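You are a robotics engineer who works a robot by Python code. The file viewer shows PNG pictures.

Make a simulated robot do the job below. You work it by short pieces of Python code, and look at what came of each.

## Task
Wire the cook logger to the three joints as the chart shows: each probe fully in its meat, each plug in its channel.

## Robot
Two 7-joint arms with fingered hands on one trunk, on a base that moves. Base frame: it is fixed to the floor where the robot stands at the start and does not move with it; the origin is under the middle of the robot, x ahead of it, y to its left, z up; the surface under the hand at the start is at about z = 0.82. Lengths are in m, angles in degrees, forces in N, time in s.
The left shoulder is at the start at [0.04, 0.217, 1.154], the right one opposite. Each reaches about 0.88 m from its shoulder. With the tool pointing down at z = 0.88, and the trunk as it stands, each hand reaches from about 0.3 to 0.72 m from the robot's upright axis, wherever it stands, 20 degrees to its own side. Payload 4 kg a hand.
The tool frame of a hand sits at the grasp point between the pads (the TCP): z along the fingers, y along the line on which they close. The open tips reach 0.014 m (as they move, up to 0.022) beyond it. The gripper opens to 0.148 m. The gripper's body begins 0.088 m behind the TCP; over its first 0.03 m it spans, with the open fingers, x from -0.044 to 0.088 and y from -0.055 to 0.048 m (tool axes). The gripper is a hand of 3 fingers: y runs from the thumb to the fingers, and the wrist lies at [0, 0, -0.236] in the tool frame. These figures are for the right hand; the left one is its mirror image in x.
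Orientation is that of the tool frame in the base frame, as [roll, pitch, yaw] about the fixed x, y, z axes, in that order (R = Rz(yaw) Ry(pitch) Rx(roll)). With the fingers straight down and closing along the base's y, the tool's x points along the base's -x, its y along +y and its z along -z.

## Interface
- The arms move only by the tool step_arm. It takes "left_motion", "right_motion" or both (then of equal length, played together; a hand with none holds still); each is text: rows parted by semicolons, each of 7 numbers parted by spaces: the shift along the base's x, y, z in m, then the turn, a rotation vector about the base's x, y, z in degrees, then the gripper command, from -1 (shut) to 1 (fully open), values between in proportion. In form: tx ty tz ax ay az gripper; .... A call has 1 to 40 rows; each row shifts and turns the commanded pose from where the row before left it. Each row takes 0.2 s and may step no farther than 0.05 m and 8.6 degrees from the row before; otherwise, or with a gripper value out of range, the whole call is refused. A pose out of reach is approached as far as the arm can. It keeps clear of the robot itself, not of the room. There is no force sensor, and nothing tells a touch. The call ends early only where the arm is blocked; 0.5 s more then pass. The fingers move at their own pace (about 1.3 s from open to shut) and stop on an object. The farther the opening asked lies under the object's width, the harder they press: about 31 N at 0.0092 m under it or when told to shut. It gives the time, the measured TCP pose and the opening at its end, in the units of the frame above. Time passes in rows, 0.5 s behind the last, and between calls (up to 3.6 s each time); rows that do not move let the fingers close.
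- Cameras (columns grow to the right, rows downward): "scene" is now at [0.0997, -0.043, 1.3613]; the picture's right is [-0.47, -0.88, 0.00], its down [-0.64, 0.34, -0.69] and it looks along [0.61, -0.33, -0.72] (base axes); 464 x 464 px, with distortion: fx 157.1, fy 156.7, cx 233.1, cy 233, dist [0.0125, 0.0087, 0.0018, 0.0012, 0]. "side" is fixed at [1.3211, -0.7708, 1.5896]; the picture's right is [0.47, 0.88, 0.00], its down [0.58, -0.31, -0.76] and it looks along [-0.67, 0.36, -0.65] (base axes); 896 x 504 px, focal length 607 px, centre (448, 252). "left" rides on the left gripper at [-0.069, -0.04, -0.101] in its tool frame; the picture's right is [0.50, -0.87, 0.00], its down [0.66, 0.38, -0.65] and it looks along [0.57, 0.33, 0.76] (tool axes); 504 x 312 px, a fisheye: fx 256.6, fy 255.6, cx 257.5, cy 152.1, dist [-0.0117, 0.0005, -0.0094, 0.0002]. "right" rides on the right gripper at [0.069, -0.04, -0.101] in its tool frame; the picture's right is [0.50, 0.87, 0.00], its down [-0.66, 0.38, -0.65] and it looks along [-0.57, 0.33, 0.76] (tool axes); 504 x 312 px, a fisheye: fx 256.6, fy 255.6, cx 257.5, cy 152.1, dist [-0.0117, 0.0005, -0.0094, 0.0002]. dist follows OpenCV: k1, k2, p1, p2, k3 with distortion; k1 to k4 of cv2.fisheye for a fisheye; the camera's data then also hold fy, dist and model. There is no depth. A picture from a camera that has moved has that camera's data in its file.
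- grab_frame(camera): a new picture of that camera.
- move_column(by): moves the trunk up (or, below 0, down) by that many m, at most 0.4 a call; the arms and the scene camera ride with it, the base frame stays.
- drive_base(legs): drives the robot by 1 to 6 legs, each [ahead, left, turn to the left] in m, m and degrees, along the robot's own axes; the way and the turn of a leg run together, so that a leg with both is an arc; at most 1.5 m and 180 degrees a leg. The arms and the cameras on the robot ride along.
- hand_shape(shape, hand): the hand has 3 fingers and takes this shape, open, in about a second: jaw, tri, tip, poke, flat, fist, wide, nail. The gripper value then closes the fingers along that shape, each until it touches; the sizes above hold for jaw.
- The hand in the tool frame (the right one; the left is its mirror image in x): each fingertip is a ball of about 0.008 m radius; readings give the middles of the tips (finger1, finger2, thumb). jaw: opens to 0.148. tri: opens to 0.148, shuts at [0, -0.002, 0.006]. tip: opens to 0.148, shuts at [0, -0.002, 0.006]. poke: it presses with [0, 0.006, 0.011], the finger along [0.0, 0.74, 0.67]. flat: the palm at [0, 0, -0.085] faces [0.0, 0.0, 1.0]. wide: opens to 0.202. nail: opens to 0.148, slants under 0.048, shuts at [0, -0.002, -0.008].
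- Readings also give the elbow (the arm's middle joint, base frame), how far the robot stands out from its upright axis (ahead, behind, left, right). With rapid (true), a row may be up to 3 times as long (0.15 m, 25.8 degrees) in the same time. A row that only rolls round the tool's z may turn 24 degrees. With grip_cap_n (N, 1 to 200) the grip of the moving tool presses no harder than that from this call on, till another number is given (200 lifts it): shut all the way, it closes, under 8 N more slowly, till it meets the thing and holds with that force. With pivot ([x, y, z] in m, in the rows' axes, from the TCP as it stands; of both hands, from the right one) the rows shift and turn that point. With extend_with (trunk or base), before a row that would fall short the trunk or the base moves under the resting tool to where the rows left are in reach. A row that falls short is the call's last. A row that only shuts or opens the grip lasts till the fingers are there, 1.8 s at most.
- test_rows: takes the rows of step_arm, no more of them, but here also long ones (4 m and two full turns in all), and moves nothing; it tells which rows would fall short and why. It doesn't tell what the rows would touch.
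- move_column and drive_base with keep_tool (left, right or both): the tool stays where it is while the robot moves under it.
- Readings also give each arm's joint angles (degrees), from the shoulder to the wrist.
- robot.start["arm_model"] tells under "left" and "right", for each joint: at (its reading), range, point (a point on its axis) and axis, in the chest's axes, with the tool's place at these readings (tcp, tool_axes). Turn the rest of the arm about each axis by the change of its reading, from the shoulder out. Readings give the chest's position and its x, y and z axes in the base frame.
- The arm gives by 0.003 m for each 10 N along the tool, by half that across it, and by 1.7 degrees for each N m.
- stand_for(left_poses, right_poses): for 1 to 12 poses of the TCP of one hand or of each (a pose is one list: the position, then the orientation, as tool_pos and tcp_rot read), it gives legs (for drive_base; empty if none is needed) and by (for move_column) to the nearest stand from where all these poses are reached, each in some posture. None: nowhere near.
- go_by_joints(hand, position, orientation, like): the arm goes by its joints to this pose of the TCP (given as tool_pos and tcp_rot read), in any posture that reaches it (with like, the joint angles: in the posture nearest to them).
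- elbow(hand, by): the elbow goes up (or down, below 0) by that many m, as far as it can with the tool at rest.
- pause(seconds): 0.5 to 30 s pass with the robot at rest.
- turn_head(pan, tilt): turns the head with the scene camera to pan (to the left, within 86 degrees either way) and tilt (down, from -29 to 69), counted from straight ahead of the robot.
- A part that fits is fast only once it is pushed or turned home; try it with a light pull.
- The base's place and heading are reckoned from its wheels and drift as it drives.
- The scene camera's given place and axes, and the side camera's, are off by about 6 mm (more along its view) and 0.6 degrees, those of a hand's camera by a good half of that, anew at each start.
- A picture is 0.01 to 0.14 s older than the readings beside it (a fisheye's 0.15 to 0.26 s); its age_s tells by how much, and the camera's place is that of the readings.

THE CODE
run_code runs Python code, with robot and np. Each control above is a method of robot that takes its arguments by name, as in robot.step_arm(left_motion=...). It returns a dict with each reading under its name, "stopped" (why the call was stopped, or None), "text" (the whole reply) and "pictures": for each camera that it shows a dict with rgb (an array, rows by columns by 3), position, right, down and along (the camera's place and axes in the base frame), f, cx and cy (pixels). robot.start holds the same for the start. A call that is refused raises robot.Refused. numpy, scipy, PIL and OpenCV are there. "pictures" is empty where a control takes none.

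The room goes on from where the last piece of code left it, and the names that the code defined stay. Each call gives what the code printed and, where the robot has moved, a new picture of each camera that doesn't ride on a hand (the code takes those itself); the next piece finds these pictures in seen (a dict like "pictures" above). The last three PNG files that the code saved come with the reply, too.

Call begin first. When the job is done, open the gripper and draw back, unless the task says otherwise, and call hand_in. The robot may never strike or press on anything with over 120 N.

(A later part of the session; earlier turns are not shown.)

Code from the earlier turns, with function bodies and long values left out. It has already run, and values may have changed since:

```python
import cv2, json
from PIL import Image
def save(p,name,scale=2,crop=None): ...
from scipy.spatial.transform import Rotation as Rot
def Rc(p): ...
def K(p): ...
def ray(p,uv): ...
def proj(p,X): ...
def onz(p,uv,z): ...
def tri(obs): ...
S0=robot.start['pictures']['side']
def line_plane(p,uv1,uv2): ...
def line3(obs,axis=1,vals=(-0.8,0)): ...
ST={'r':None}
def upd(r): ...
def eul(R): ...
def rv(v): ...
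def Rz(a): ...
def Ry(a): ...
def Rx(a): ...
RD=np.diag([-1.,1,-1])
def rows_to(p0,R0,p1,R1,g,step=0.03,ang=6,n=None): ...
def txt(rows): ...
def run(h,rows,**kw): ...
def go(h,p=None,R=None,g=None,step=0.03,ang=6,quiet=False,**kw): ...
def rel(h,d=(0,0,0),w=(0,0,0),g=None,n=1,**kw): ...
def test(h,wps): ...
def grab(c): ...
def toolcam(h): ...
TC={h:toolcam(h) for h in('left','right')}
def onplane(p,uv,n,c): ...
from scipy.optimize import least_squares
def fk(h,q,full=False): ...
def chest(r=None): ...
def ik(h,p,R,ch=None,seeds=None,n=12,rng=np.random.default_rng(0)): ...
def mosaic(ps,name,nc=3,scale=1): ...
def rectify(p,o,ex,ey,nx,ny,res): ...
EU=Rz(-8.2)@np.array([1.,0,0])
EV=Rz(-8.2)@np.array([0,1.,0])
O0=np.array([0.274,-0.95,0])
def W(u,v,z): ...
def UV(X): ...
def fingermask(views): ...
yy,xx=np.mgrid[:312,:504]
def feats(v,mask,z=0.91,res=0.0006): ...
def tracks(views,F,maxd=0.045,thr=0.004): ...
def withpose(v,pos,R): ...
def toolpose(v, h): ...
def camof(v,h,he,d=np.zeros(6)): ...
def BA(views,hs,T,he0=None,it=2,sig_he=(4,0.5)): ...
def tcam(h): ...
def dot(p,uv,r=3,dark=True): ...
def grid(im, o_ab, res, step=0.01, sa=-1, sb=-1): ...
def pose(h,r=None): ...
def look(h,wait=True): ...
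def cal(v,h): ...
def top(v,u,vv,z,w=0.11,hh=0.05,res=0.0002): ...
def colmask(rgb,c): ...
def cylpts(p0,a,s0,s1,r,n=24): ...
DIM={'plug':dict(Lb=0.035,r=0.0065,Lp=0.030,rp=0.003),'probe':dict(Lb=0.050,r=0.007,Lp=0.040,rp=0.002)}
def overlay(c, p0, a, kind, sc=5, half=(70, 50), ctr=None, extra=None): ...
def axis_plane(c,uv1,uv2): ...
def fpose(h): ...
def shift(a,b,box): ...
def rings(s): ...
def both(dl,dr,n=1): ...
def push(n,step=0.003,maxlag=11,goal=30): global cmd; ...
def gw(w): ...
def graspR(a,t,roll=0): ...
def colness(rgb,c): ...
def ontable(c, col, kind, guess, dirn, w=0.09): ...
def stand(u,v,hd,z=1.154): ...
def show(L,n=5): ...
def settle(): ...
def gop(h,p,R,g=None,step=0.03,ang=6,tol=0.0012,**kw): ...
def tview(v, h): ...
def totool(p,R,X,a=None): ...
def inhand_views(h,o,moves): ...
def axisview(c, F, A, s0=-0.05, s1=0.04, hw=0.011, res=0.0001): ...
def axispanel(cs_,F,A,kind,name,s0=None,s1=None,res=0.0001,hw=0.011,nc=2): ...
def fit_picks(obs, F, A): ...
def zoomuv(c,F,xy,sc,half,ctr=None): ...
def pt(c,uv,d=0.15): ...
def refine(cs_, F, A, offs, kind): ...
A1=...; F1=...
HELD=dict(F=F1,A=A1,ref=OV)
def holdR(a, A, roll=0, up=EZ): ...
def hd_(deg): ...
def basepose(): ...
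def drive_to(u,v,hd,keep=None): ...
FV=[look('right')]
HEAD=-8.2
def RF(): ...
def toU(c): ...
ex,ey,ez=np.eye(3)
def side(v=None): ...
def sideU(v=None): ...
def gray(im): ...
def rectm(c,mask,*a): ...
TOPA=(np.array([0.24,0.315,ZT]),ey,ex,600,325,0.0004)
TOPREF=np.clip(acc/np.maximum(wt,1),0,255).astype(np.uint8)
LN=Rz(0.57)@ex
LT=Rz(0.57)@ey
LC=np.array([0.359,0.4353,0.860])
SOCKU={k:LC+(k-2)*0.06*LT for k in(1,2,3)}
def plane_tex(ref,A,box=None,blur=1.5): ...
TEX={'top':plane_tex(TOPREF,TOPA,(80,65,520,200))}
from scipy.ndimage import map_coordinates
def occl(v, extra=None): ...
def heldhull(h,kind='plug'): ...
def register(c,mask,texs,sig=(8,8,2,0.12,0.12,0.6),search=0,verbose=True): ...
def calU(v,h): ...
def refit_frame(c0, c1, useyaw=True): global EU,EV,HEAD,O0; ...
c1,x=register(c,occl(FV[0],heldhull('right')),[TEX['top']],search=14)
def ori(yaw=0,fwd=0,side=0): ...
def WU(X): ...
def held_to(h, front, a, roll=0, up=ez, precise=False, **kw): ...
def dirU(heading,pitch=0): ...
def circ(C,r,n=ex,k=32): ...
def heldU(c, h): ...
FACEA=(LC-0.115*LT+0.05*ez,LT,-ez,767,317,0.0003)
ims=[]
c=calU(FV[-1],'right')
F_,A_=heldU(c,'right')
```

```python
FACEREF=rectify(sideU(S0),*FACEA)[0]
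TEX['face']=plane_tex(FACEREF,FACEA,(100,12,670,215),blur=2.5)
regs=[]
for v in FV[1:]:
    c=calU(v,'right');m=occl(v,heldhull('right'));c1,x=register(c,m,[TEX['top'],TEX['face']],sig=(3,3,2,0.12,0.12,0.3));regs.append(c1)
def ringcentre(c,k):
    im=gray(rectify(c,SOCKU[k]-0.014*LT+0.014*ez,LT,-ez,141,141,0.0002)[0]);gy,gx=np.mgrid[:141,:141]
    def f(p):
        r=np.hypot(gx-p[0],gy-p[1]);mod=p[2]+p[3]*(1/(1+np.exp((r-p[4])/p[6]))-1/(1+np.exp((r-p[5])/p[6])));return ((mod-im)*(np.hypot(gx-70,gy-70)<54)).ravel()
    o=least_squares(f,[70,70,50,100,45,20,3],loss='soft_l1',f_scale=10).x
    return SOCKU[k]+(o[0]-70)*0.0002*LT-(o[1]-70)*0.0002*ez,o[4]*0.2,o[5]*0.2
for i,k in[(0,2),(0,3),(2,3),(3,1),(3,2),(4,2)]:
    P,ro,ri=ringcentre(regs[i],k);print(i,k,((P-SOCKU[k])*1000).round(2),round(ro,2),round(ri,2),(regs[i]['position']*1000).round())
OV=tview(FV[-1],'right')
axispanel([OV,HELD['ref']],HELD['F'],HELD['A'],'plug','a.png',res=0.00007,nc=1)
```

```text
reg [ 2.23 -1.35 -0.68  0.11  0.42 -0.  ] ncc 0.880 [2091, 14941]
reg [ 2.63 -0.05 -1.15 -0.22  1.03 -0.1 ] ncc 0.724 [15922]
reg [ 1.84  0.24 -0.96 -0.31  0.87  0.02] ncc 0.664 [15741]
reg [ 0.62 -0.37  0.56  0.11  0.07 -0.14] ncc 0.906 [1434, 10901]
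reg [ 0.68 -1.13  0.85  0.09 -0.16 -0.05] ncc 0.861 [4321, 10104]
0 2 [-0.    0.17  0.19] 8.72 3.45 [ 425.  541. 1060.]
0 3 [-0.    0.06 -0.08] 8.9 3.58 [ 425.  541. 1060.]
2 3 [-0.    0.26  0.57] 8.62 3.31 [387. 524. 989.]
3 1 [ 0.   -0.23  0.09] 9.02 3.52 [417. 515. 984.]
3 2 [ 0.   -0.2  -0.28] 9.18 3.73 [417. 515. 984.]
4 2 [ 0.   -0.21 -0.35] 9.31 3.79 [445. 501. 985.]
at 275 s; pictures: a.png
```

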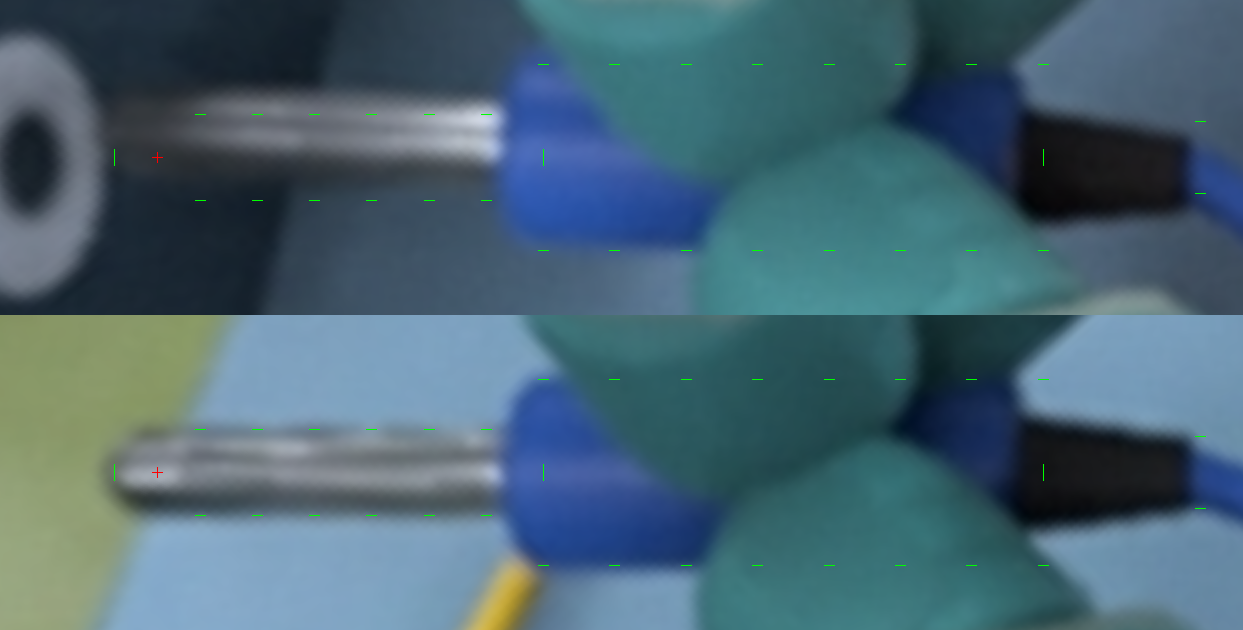

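```python
def turned(F,A,yaw,pitch,sp=-0.021,ds=0):
    # yaw: tip toward tool +x; pitch: tip up (toward the palm)
    up=np.array([0,0,-1.]);up-=A*(A@up);up/=np.linalg.norm(up);sx=np.cross(A,up);sx*=np.sign(sx[0])
    a=A+np.tan(np.radians(yaw))*sx+np.tan(np.radians(pitch))*up;a/=np.linalg.norm(a);P=F+A*sp;return P-a*(sp-ds),a
def avgshot(h,n=6):
    vs=[grab(h) for i in range(n)];v=dict(vs[-1]);v['rgb']=np.mean([x['rgb'] for x in vs],0).round().astype(np.uint8);return v
def bright(v,gain=1,gam=0.6):
    q=dict(v);q['rgb']=np.clip((v['rgb']/255.*gain)**gam*255,0,255).astype(np.uint8);return q
v=avgshot('right');OV=tview(v,'right')
F2,A2=turned(F1,A1,-2.9,0);print(F2,A2)
axispanel([bright(OV,2.2,1)],F2,A2,'plug','a.png',res=0.00005,nc=1,s1=0.046)
```

```text
[ 0.0013 -0.0143  0.0235] [ 0.025  -0.8188  0.5735]
at 275 s; pictures: a.png
```

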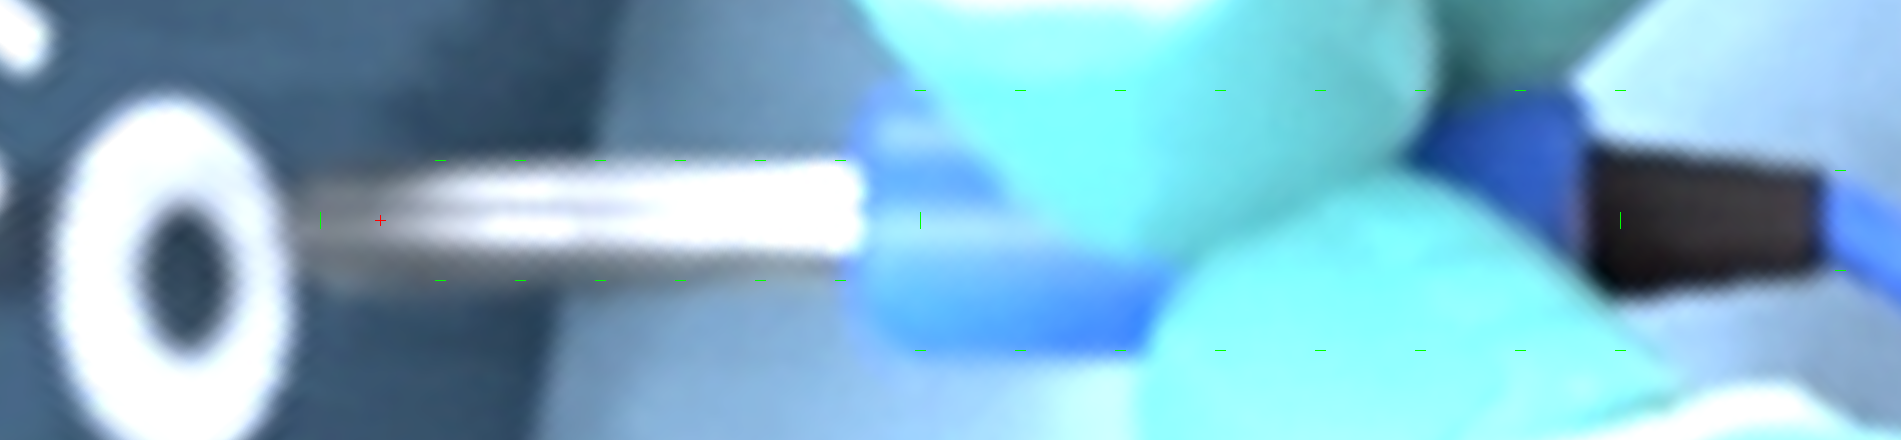

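```python
HELD['F'],HELD['A']=turned(F1,A1,-2.2,0.7)
def measure(h,target,n,kind='plug',texs=None,sig=(2,2,2,0.1,0.1,0.15)):
    v=avgshot(h,4);c=calU(v,h);c1,x=register(c,occl(v,heldhull(h,kind)),texs or [TEX['top'],TEX['face']],sig=sig)
    F_,A_=heldU(c1,h);tip=F_+A_*DIM[kind]['Lp'];e=tip-target
    lat=e-n*(e@n)
    print('tip gap %.1f'%(e@n*1000),'off',(lat*1000).round(2),'tilt',np.degrees(A_+n*(-(A_@n))).round(2))
    return c1,F_,A_,v
def correct(h,F_,A_,target,n,gap,kind='plug',turn=True,nrow=2):
    # bring the tip to 'gap' before the target, on its axis
    Lp=DIM[kind]['Lp'];tip=F_+A_*Lp;d=RF()@(target+n*gap-tip);w=RF()@np.degrees(np.cross(A_,-n))*(1 if turn else 0)
    p,R=fpose(h);piv=R@(HELD['F']+HELD['A']*Lp)
    dd=d-(rv(w)@piv-piv)
    r=rel(h,dd,w,n=nrow);settle();return r
def showalign(c1,F_,A_,k,name='a.png',gain=1.6):
    b=bright(c1,gain,0.9)
    im=overlay(b,F_,A_,'plug',sc=9,half=(80,50),ctr=(195,95),extra=[circ(SOCKU[k],0.009,LN),circ(SOCKU[k],0.0036,LN),np.array([F_+A_*((SOCKU[k]-F_)@LN/(A_@LN))])])
    Image.fromarray(im).save(name)
c1,F_,A_,v=measure('right',SOCKU[2],LN)
correct('right',F_,A_,SOCKU[2],LN,0.004)
c1,F_,A_,v=measure('right',SOCKU[2],LN)
showalign(c1,F_,A_,2);axispanel([bright(tview(v,'right'),1.6,0.9)],HELD['F'],HELD['A'],'plug','b.png',res=0.00006,nc=1,s1=0.046)
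```

```text
reg [ 0.66 -1.13  0.8   0.09 -0.15 -0.04] ncc 0.862 [4319, 10142]
tip gap 6.7 off [ 0.02 -2.18  1.36] tilt [ 0.02 -2.02  0.3 ]
reg [ 0.06 -0.5   0.74  0.04 -0.1  -0.07] ncc 0.806 [4676, 10339]
tip gap 3.8 off [-0.01  1.41 -0.19] tilt [ 0.   -0.2   0.51]
at 277 s; pictures: scene, side, a.png, b.png
```

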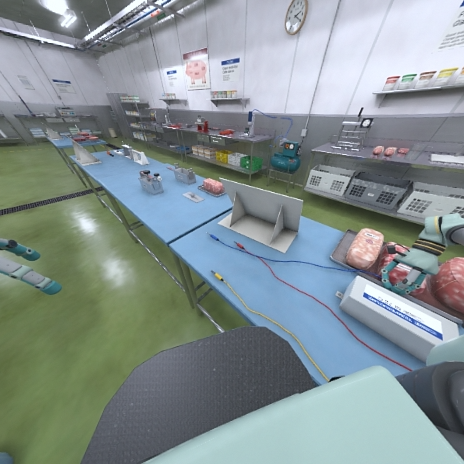

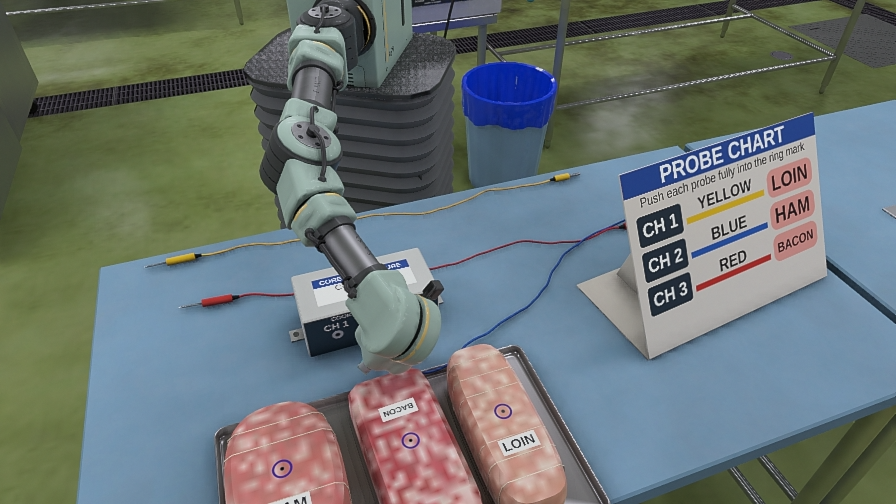

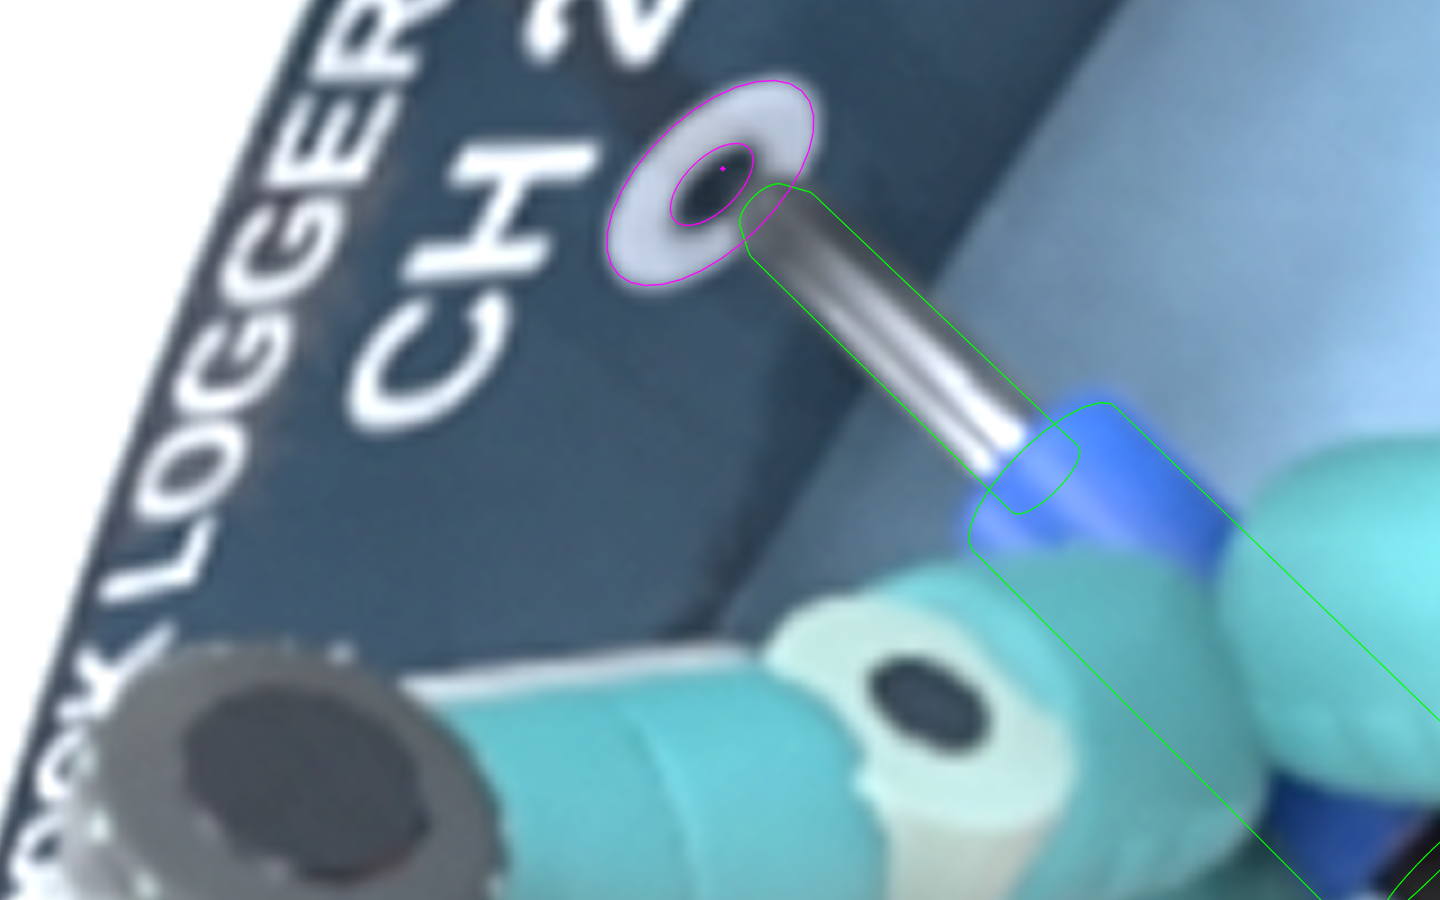

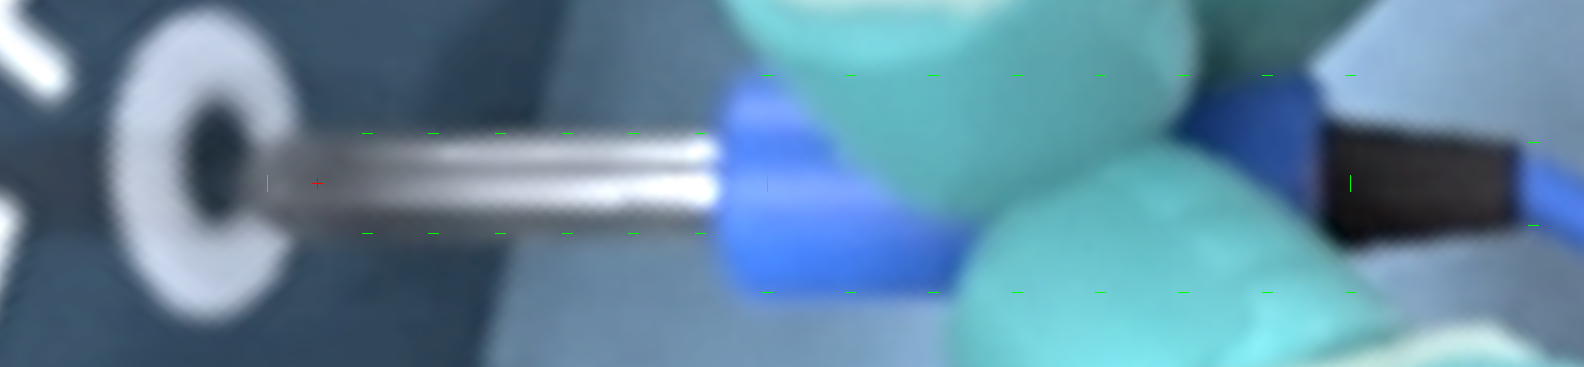

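```python
correct('right',F_,A_,SOCKU[2],LN,0.0025,turn=False)
c1,F_,A_,v=measure('right',SOCKU[2],LN)
def lateral(F_,A_,target,n,kind='plug'):
    e=F_+A_*DIM[kind]['Lp']-target;return np.linalg.norm(e-n*(e@n))
if lateral(F_,A_,SOCKU[2],LN)>0.0006:
    correct('right',F_,A_,SOCKU[2],LN,0.002,turn=False);c1,F_,A_,v=measure('right',SOCKU[2],LN)
P1=bright(tview(v,'right'),1.6,0.9)
if lateral(F_,A_,SOCKU[2],LN)<0.0008:
    rel('right',-RF()@LN*0.006,n=4);settle();c1,F_,A_,v=measure('right',SOCKU[2],LN);print(ST['r']['right_fingertips'])
showalign(c1,F_,A_,2);axispanel([P1,bright(tview(v,'right'),1.6,0.9)],HELD['F'],HELD['A'],'plug','b.png',res=0.00006,nc=1,s1=0.046)
```

```text
reg [ 0.57 -0.47  1.33  0.12 -0.12 -0.03] ncc 0.803 [4628, 10124]
tip gap 3.2 off [-0.    0.09 -0.01] tilt [ 0.   -0.19  0.55]
reg [ 1.17 -0.6   0.01  0.13  0.04 -0.16] ncc 0.798 [4718, 9268]
tip gap -3.5 off [ 0.01 -0.72 -0.06] tilt [ 0.   -0.11  0.7 ]
[[0.0111, 0.002, 0.0043], [-0.0094, 0.0008, 0.0045], [-0.001, -0.006, 0.0005]]
at 280 s; pictures: scene, side, a.png, b.png
```

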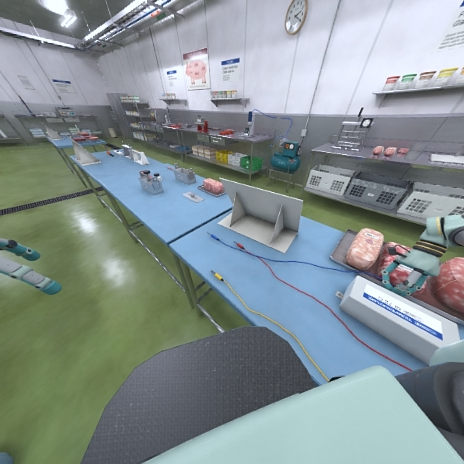

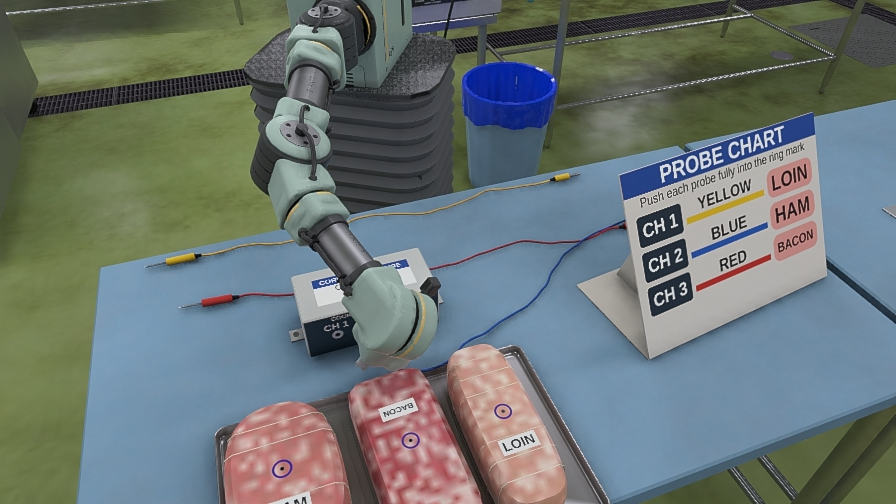

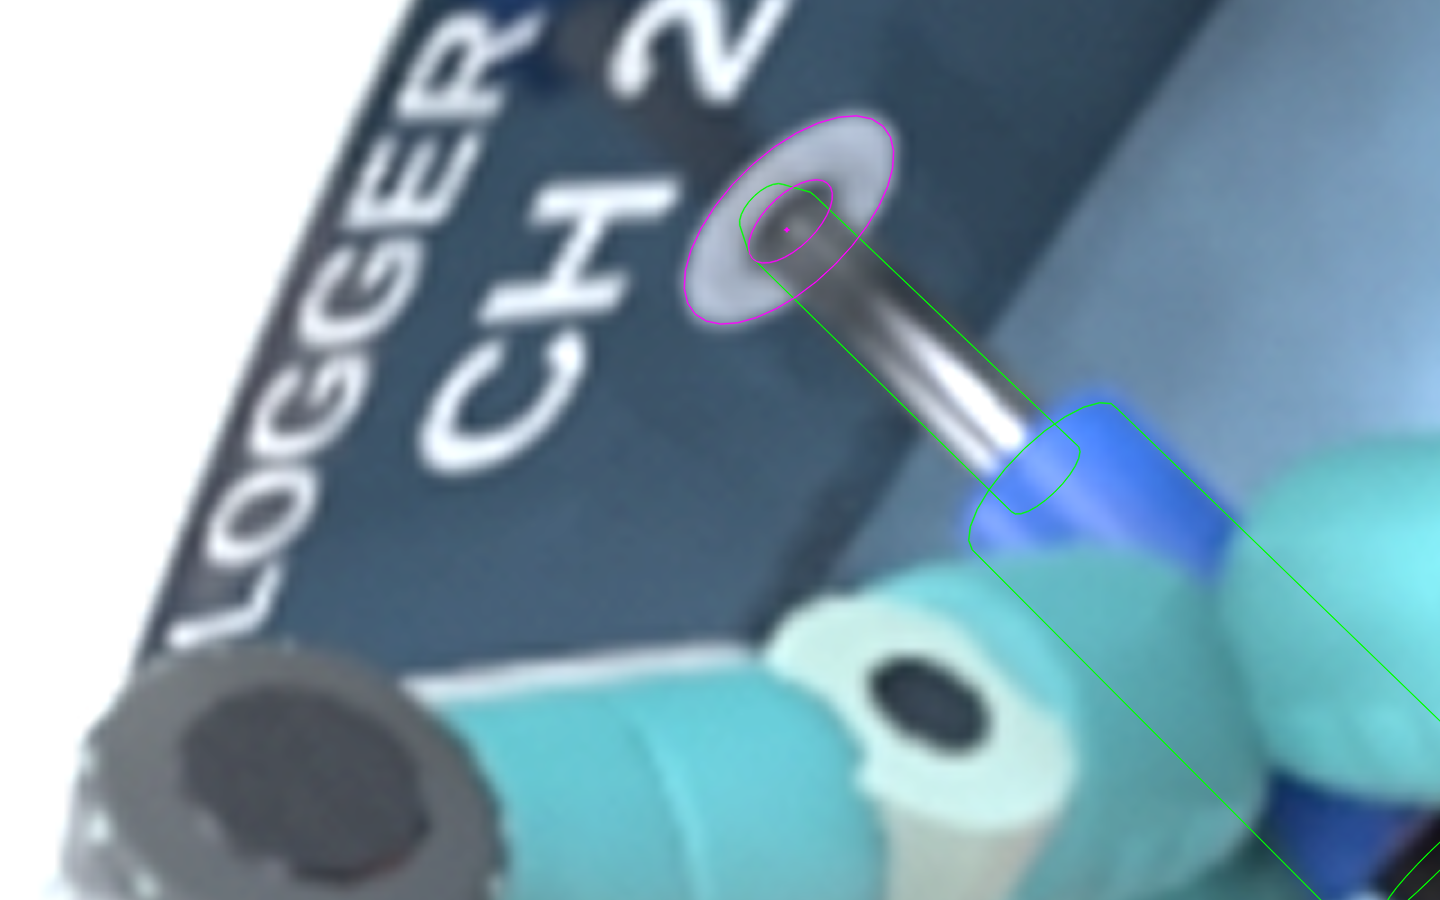

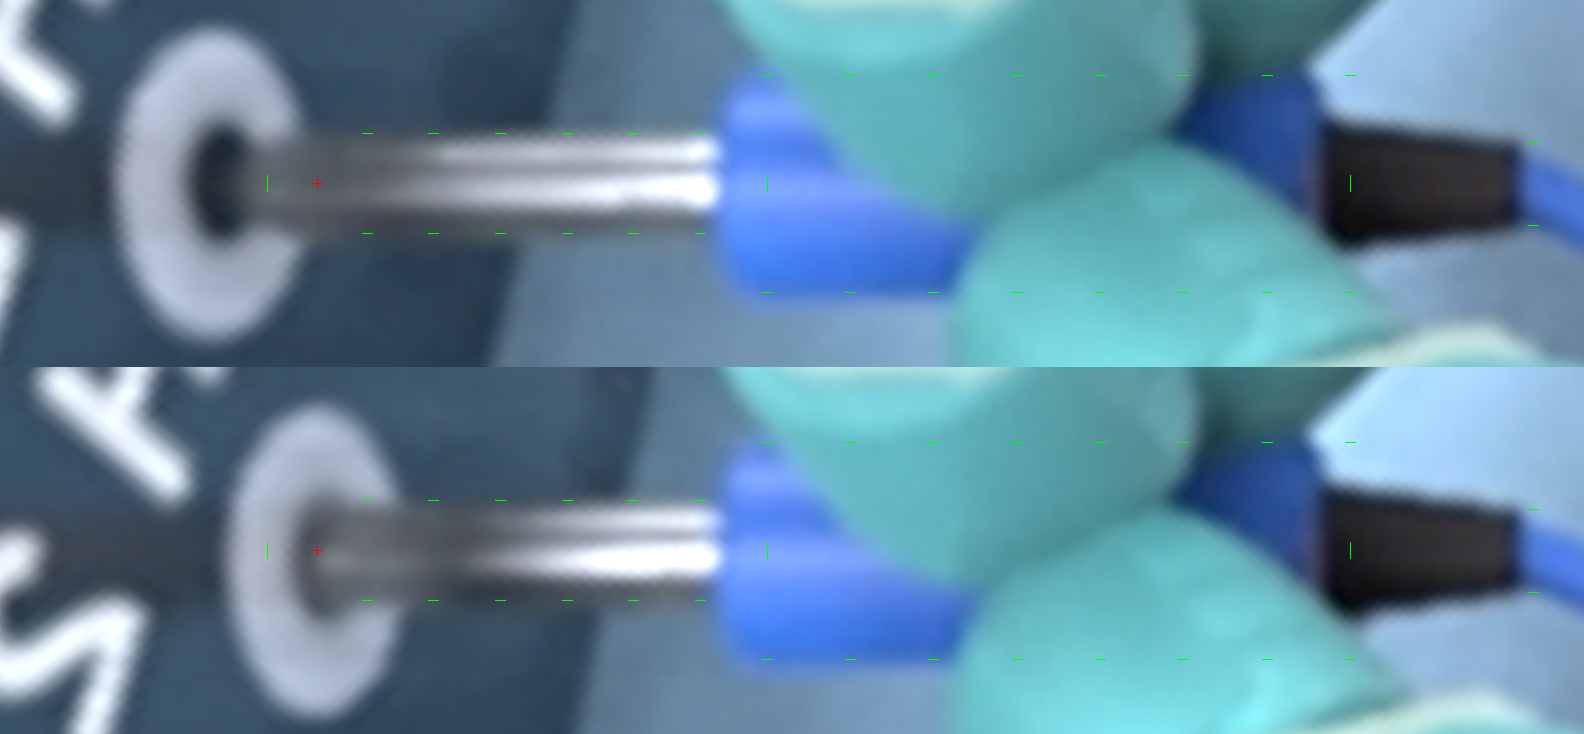

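```python
def advance(h,target,n,steps,kind='plug',texs=None,gain=0.5,maxlag=0.003):
    out=[];c1,F_,A_,v=measure(h,target,n,kind,texs)
    for st in steps:
        e=F_+A_*DIM[kind]['Lp']*0.5-target;lat=e-n*(e@n);g0=e@n
        rel(h,RF()@(-n*st-gain*lat),n=max(2,int(st/0.0015)));settle()
        c1,F_,A_,v=measure(h,target,n,kind,texs);out.append(v)
        moved=g0-(F_+A_*DIM[kind]['Lp']*0.5-target)@n;print('   asked %.1f moved %.1f'%(st*1000,moved*1000),ST['r'][h+'_fingertips'])
        if st-moved>maxlag: break
    return c1,F_,A_,out
c1,F_,A_,out=advance('right',SOCKU[2],LN,[0.005,0.005,0.005,0.005])
axispanel([bright(tview(v,'right'),1.6,0.9) for v in out],HELD['F'],HELD['A'],'plug','b.png',res=0.0001,nc=2,s1=0.036)
```

```text
reg [ 1.16 -0.6   0.02  0.13  0.04 -0.16] ncc 0.795 [4718, 9329]
tip gap -3.5 off [ 0.01 -0.72 -0.05] tilt [ 0.   -0.11  0.69]
reg [ 0.48 -0.34 -0.35  0.1   0.07 -0.11] ncc 0.784 [4848, 8649]
tip gap -8.2 off [ 0.   -0.4   0.32] tilt [ 0.   -0.09  0.69]
   asked 5.0 moved 4.8 [[0.0111, 0.002, 0.0043], [-0.0094, 0.0008, 0.0045], [-0.001, -0.006, 0.0005]]
reg [ 2.13 -0.72  0.14  0.1   0.11 -0.14] ncc 0.790 [4935, 8395]
tip gap -11.6 off [ 0.   -0.27  0.22] tilt [ 0.   -0.13  0.65]
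   asked 5.0 moved 3.3 [[0.0108, 0.0031, 0.0036], [-0.0105, 0.0004, 0.004], [-0.001, -0.006, 0.0005]]
reg [ 0.64 -0.8  -0.05  0.12  0.16 -0.1 ] ncc 0.794 [5040, 7752]
tip gap -16.8 off [ 0.01 -0.57  0.06] tilt [ 0.   -0.14  0.67]
   asked 5.0 moved 5.2 [[0.011, 0.0045, 0.0045], [-0.0111, 0.0013, 0.0035], [0.0001, -0.005, 0.001]]
reg [ 0.21 -1.25 -1.34  0.21  0.22 -0.1 ] ncc 0.824 [5164, 7062]
tip gap -20.8 off [ 0.   -0.19 -0.03] tilt [ 0.   -0.2   0.62]
   asked 5.0 moved 4.0 [[0.011, 0.0045, 0.0045], [-0.0111, 0.0013, 0.0035], [0.0001, -0.005, 0.001]]
at 286 s; pictures: scene, side, b.png
```

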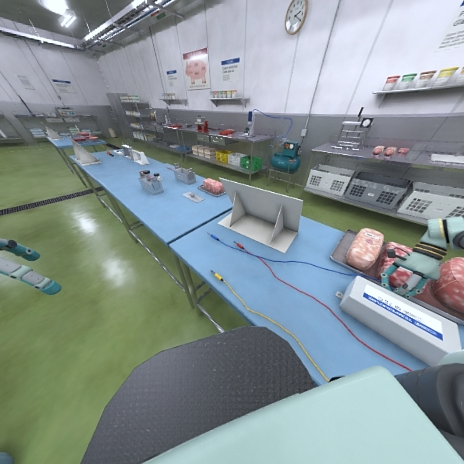

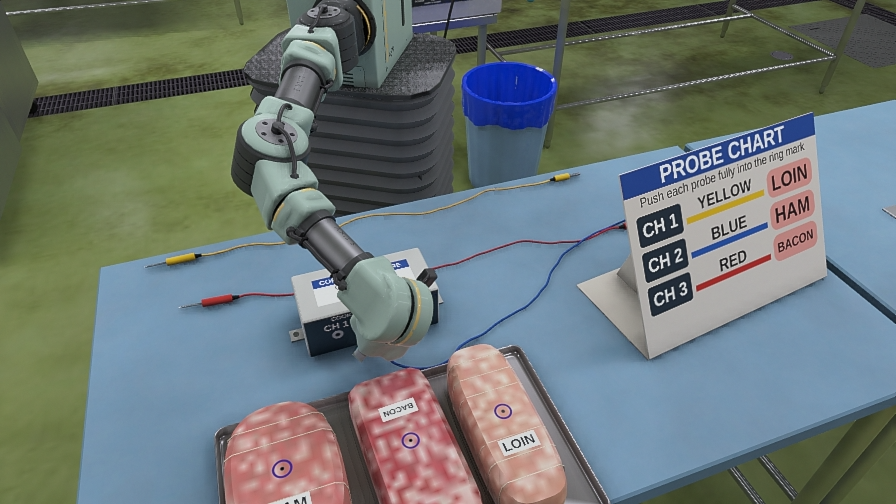

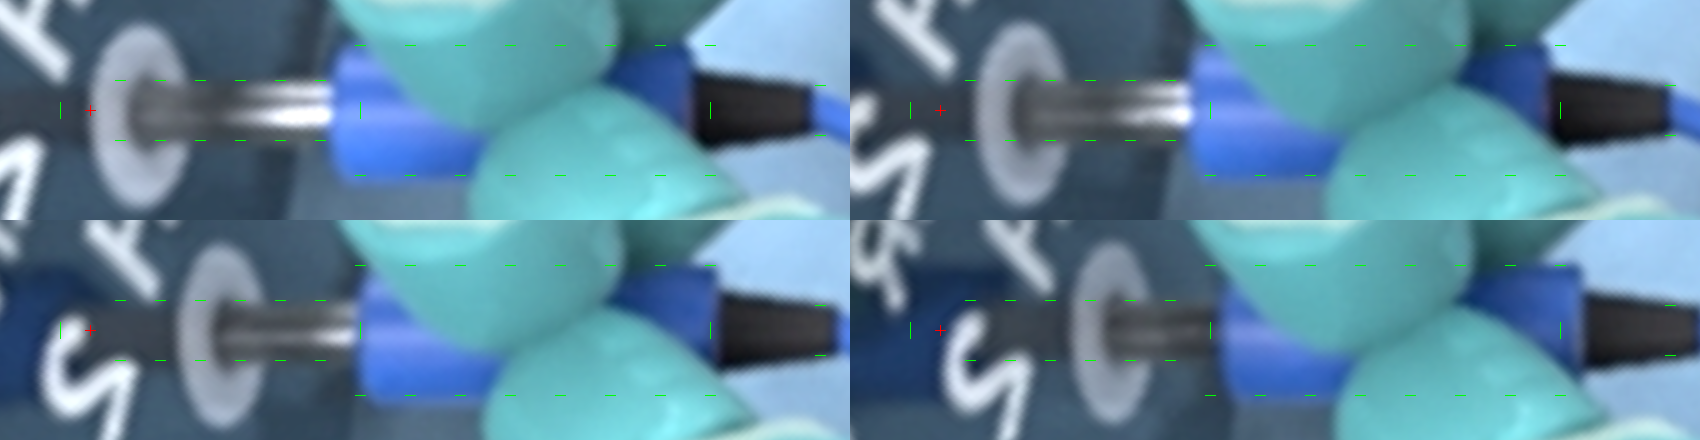

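```python
c1,F_,A_,out=advance('right',SOCKU[2],LN,[0.004,0.004,0.004,0.003],maxlag=0.002)
axispanel([bright(tview(v,'right'),1.6,0.9) for v in out],HELD['F'],HELD['A'],'plug','b.png',res=0.0001,nc=2,s1=0.028,s0=-0.058)
```

```text
reg [ 0.21 -1.24 -1.34  0.21  0.22 -0.1 ] ncc 0.826 [5164, 7006]
tip gap -20.8 off [ 0.   -0.19 -0.03] tilt [ 0.   -0.2   0.61]
reg [ 0.3  -0.78 -0.8   0.16  0.17 -0.08] ncc 0.879 [5273, 5677]
tip gap -25.4 off [ 0.   -0.3   0.19] tilt [ 0.   -0.29  0.48]
   asked 4.0 moved 4.7 [[0.011, 0.0045, 0.0045], [-0.0111, 0.0013, 0.0035], [0.0001, -0.005, 0.001]]
reg [ 0.63 -1.49 -0.68  0.2   0.3  -0.09] ncc 0.882 [5381, 5050]
tip gap -29.6 off [ 0.   -0.35 -0.1 ] tilt [ 0.   -0.24  0.5 ]
   asked 4.0 moved 4.1 [[0.011, 0.0045, 0.0045], [-0.0111, 0.0013, 0.0035], [0.0001, -0.005, 0.001]]
reg [-0.35 -0.93 -0.83  0.14  0.32 -0.04] ncc 0.884 [5470, 5444]
tip gap -32.9 off [ 0.   -0.35  0.05] tilt [ 0.   -0.26  0.44]
   asked 4.0 moved 3.3 [[0.011, 0.0045, 0.0045], [-0.0111, 0.0013, 0.0035], [0.0001, -0.005, 0.001]]
reg [ 0.49 -1.01 -0.47  0.13  0.32 -0.01] ncc 0.883 [5554, 5861]
tip gap -35.5 off [ 0.   -0.09  0.02] tilt [ 0.   -0.38  0.35]
   asked 3.0 moved 2.6 [[0.011, 0.0045, 0.0045], [-0.0111, 0.0013, 0.0035], [0.0001, -0.005, 0.001]]
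at 291 s; pictures: scene, side, b.png
```

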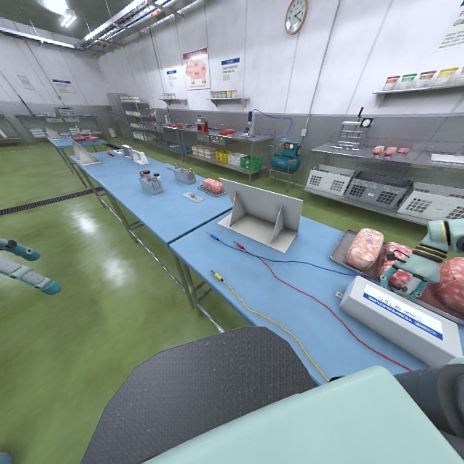

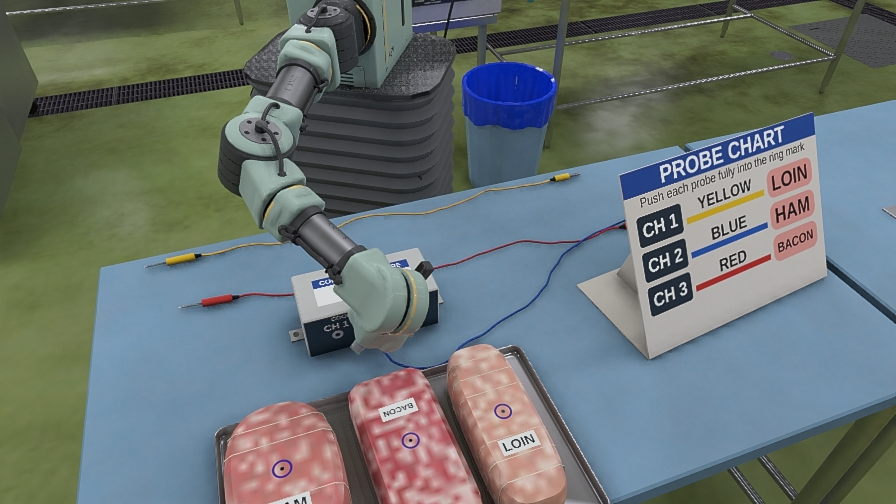

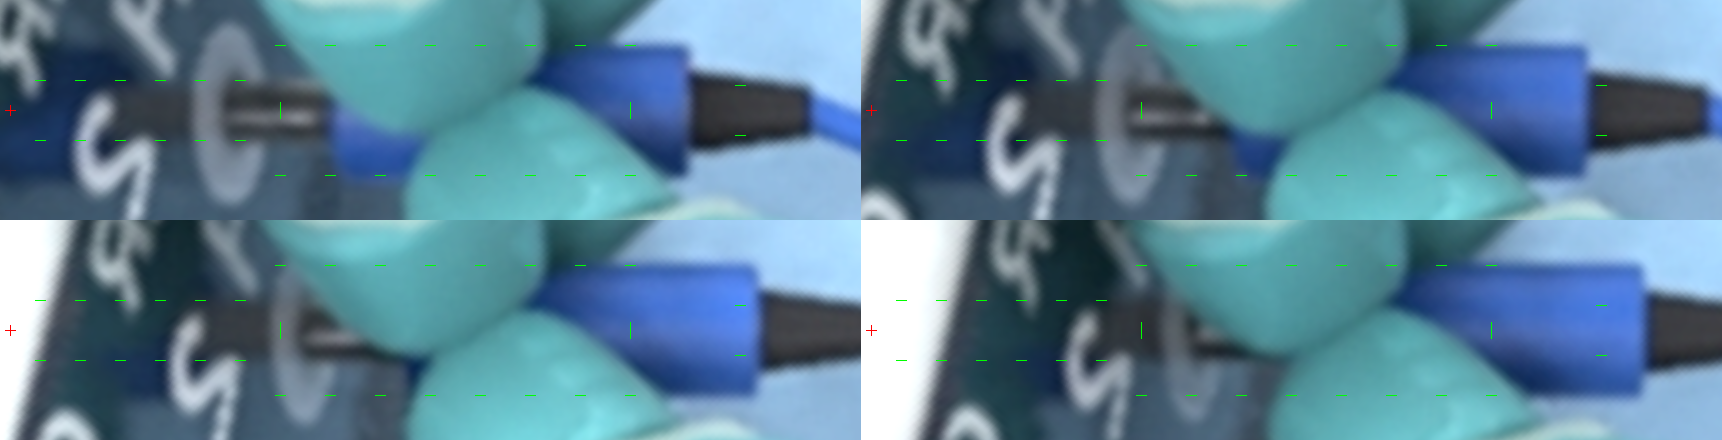

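```python
def plugdepth(c1,k,col,show=False):
    # distance of the body's rear end from the face, from the colour's end along the socket's axis
    s=np.arange(0.02,0.075,0.0002);best=[]
    d=SOCKU[k]+0.04*LN-c1['position'];e=np.cross(d,LN);e/=np.linalg.norm(e)
    cm=colness(c1['rgb'],col)
    for t in(-0.0055,0.0055):
        f=np.cross(e,LN);f*=-np.sign(f@d);X_=SOCKU[k]+s[:,None]*LN+t*e+f*np.sqrt(0.0065**2-t**2)
        uv=proj(c1,X_);val=map_coordinates(cm,[uv[:,1],uv[:,0]],order=1);thr=0.5*(val.max()+np.percentile(val,10))
        best.append(s[np.nonzero(val>thr)[0].max()])
    return np.round((0.065-np.array(best))*1000,1)
print('depth',plugdepth(c1,2,'blue'))
Lo=RF()@LN
rel('right',Lo*0.008,n=4);settle();c1,F_,A_,v1=measure('right',SOCKU[2],LN);print('depth',plugdepth(c1,2,'blue'))
rel('right',g=gw(0.019));rel('right',Lo*0.015,n=4);settle();c1,F_,A_,v2=measure('right',SOCKU[2],LN);print('depth',plugdepth(c1,2,'blue'),ST['r']['right_fingertips'])
axispanel([bright(tview(v,'right'),1.6,0.9) for v in(v1,v2)],HELD['F'],HELD['A'],'plug','b.png',res=0.00008,nc=1,s1=0.034,s0=-0.062,hw=0.016)
```

```text
depth [-5.6 20.6]
reg [ 0.92 -0.6  -0.57  0.19  0.28 -0.03] ncc 0.882 [5488, 5518]
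tip gap -32.4 off [-0.    0.19 -0.03] tilt [ 0.   -0.22  0.96]
depth [-7.2 20. ]
reg [ 1.04 -1.69 -0.07  0.15  0.18 -0.07] ncc 0.870 [5005, 5367]
tip gap -15.2 off [ 0.   -0.49  0.09] tilt [ 0.   -0.23  0.6 ]
depth [-9.2 19. ] [[0.0157, 0.0093, 0.0052], [-0.0157, 0.0089, 0.0057], [0.0001, -0.0167, 0.0053]]
at 296 s; pictures: scene, side, b.png
```

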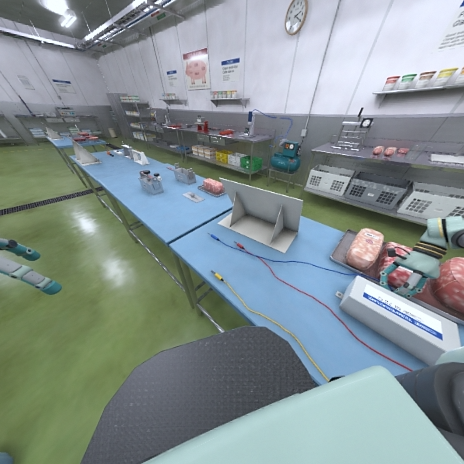

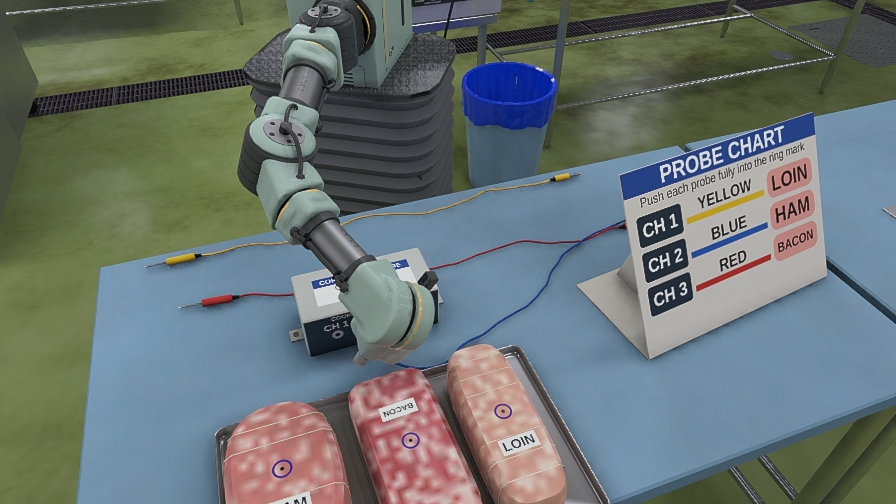

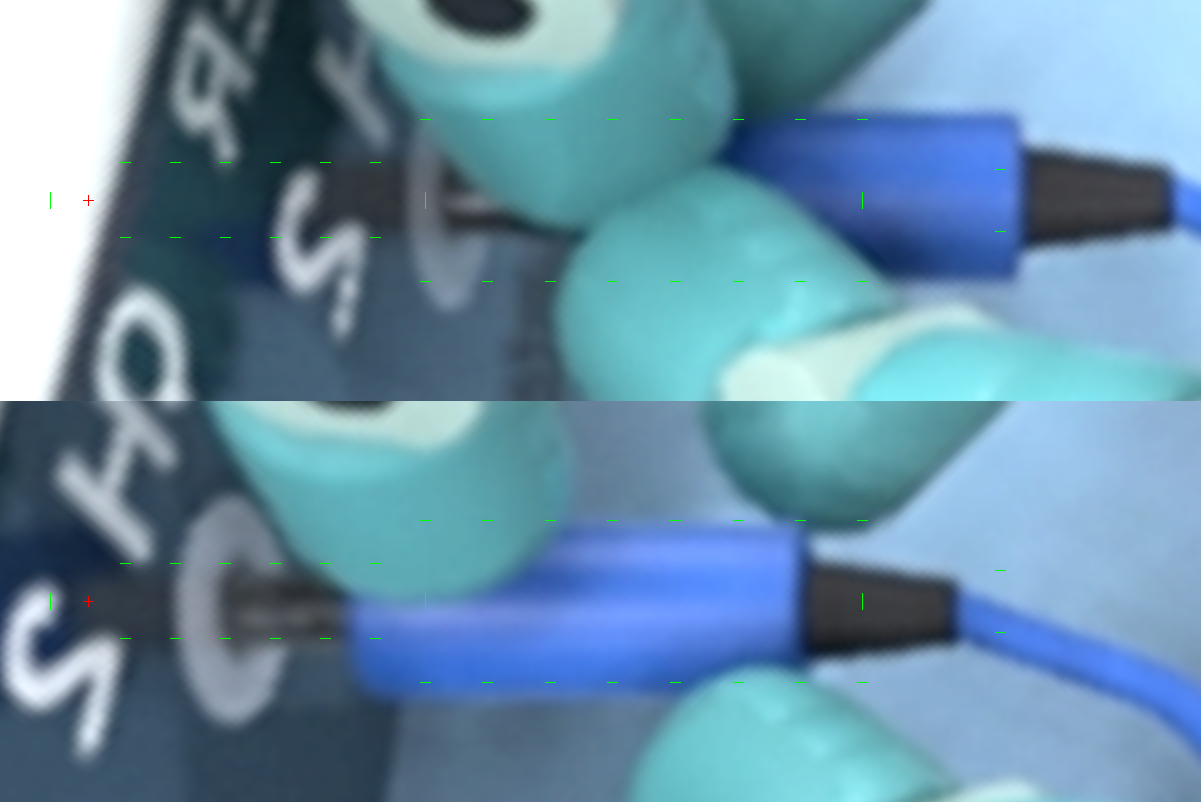

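```python
rel('right',g=-1);settle();print(ST['r']['right_width'],ST['r']['right_fingertips'])
c1,F_,A_,v0=measure('right',SOCKU[2],LN);print('depth',plugdepth(c1,2,'blue'))
vs=[v0];g0=(F_-SOCKU[2])@LN
for i in range(3):
    rel('right',-Lo*0.003,n=2);settle();c1,F_,A_,v=measure('right',SOCKU[2],LN);vs.append(v)
    print('  lag %.1f'%(3*(i+1)-(g0-(F_-SOCKU[2])@LN)*1000),'depth',plugdepth(c1,2,'blue'),ST['r']['right_fingertips'])
axispanel([bright(tview(v,'right'),1.6,0.9) for v in vs],HELD['F'],HELD['A'],'plug','b.png',res=0.0001,nc=2,s1=0.03,s0=-0.056,hw=0.016)
```

```text
0.0067 [[0.012, 0.0061, 0.0058], [-0.0108, 0.0045, 0.0061], [0.0004, -0.0075, 0.0048]]
reg [ 0.42 -0.18  0.01  0.13  0.19 -0.13] ncc 0.775 [5005, 8498]
tip gap -14.5 off [ 0.   -0.24  0.91] tilt [ 0.   -0.21  0.62]
depth [-9.8 -7. ]
reg [ 0.59 -0.46 -0.73  0.14  0.24 -0.1 ] ncc 0.788 [5026, 8208]
tip gap -15.7 off [ 0.   -0.41  0.58] tilt [ 0.   -0.25  0.43]
  lag 1.8 depth [-9.8 -9.8] [[0.011, 0.0053, 0.0066], [-0.0109, 0.0049, 0.0064], [0.0002, -0.0082, 0.0034]]
reg [ 0.6  -0.83 -1.04  0.14  0.26 -0.09] ncc 0.801 [5122, 7872]
tip gap -19.2 off [ 0.   -0.27  1.14] tilt [ 0.   -0.25  0.43]
  lag 1.3 depth [-9.8 -9.8] [[0.0111, 0.0048, 0.0067], [-0.0102, 0.0041, 0.0057], [-0.0001, -0.0062, 0.0032]]
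reg [ 0.95 -1.   -0.04  0.15  0.28 -0.1 ] ncc 0.815 [5199, 7429]
tip gap -22.0 off [ 0.   -0.19  1.1 ] tilt [ 0.   -0.2   0.41]
  lag 1.5 depth [-8.8 18.6] [[0.0118, 0.0049, 0.0049], [-0.0102, 0.0041, 0.0057], [-0.0003, -0.0043, 0.003]]
at 302 s; pictures: scene, side, b.png
```

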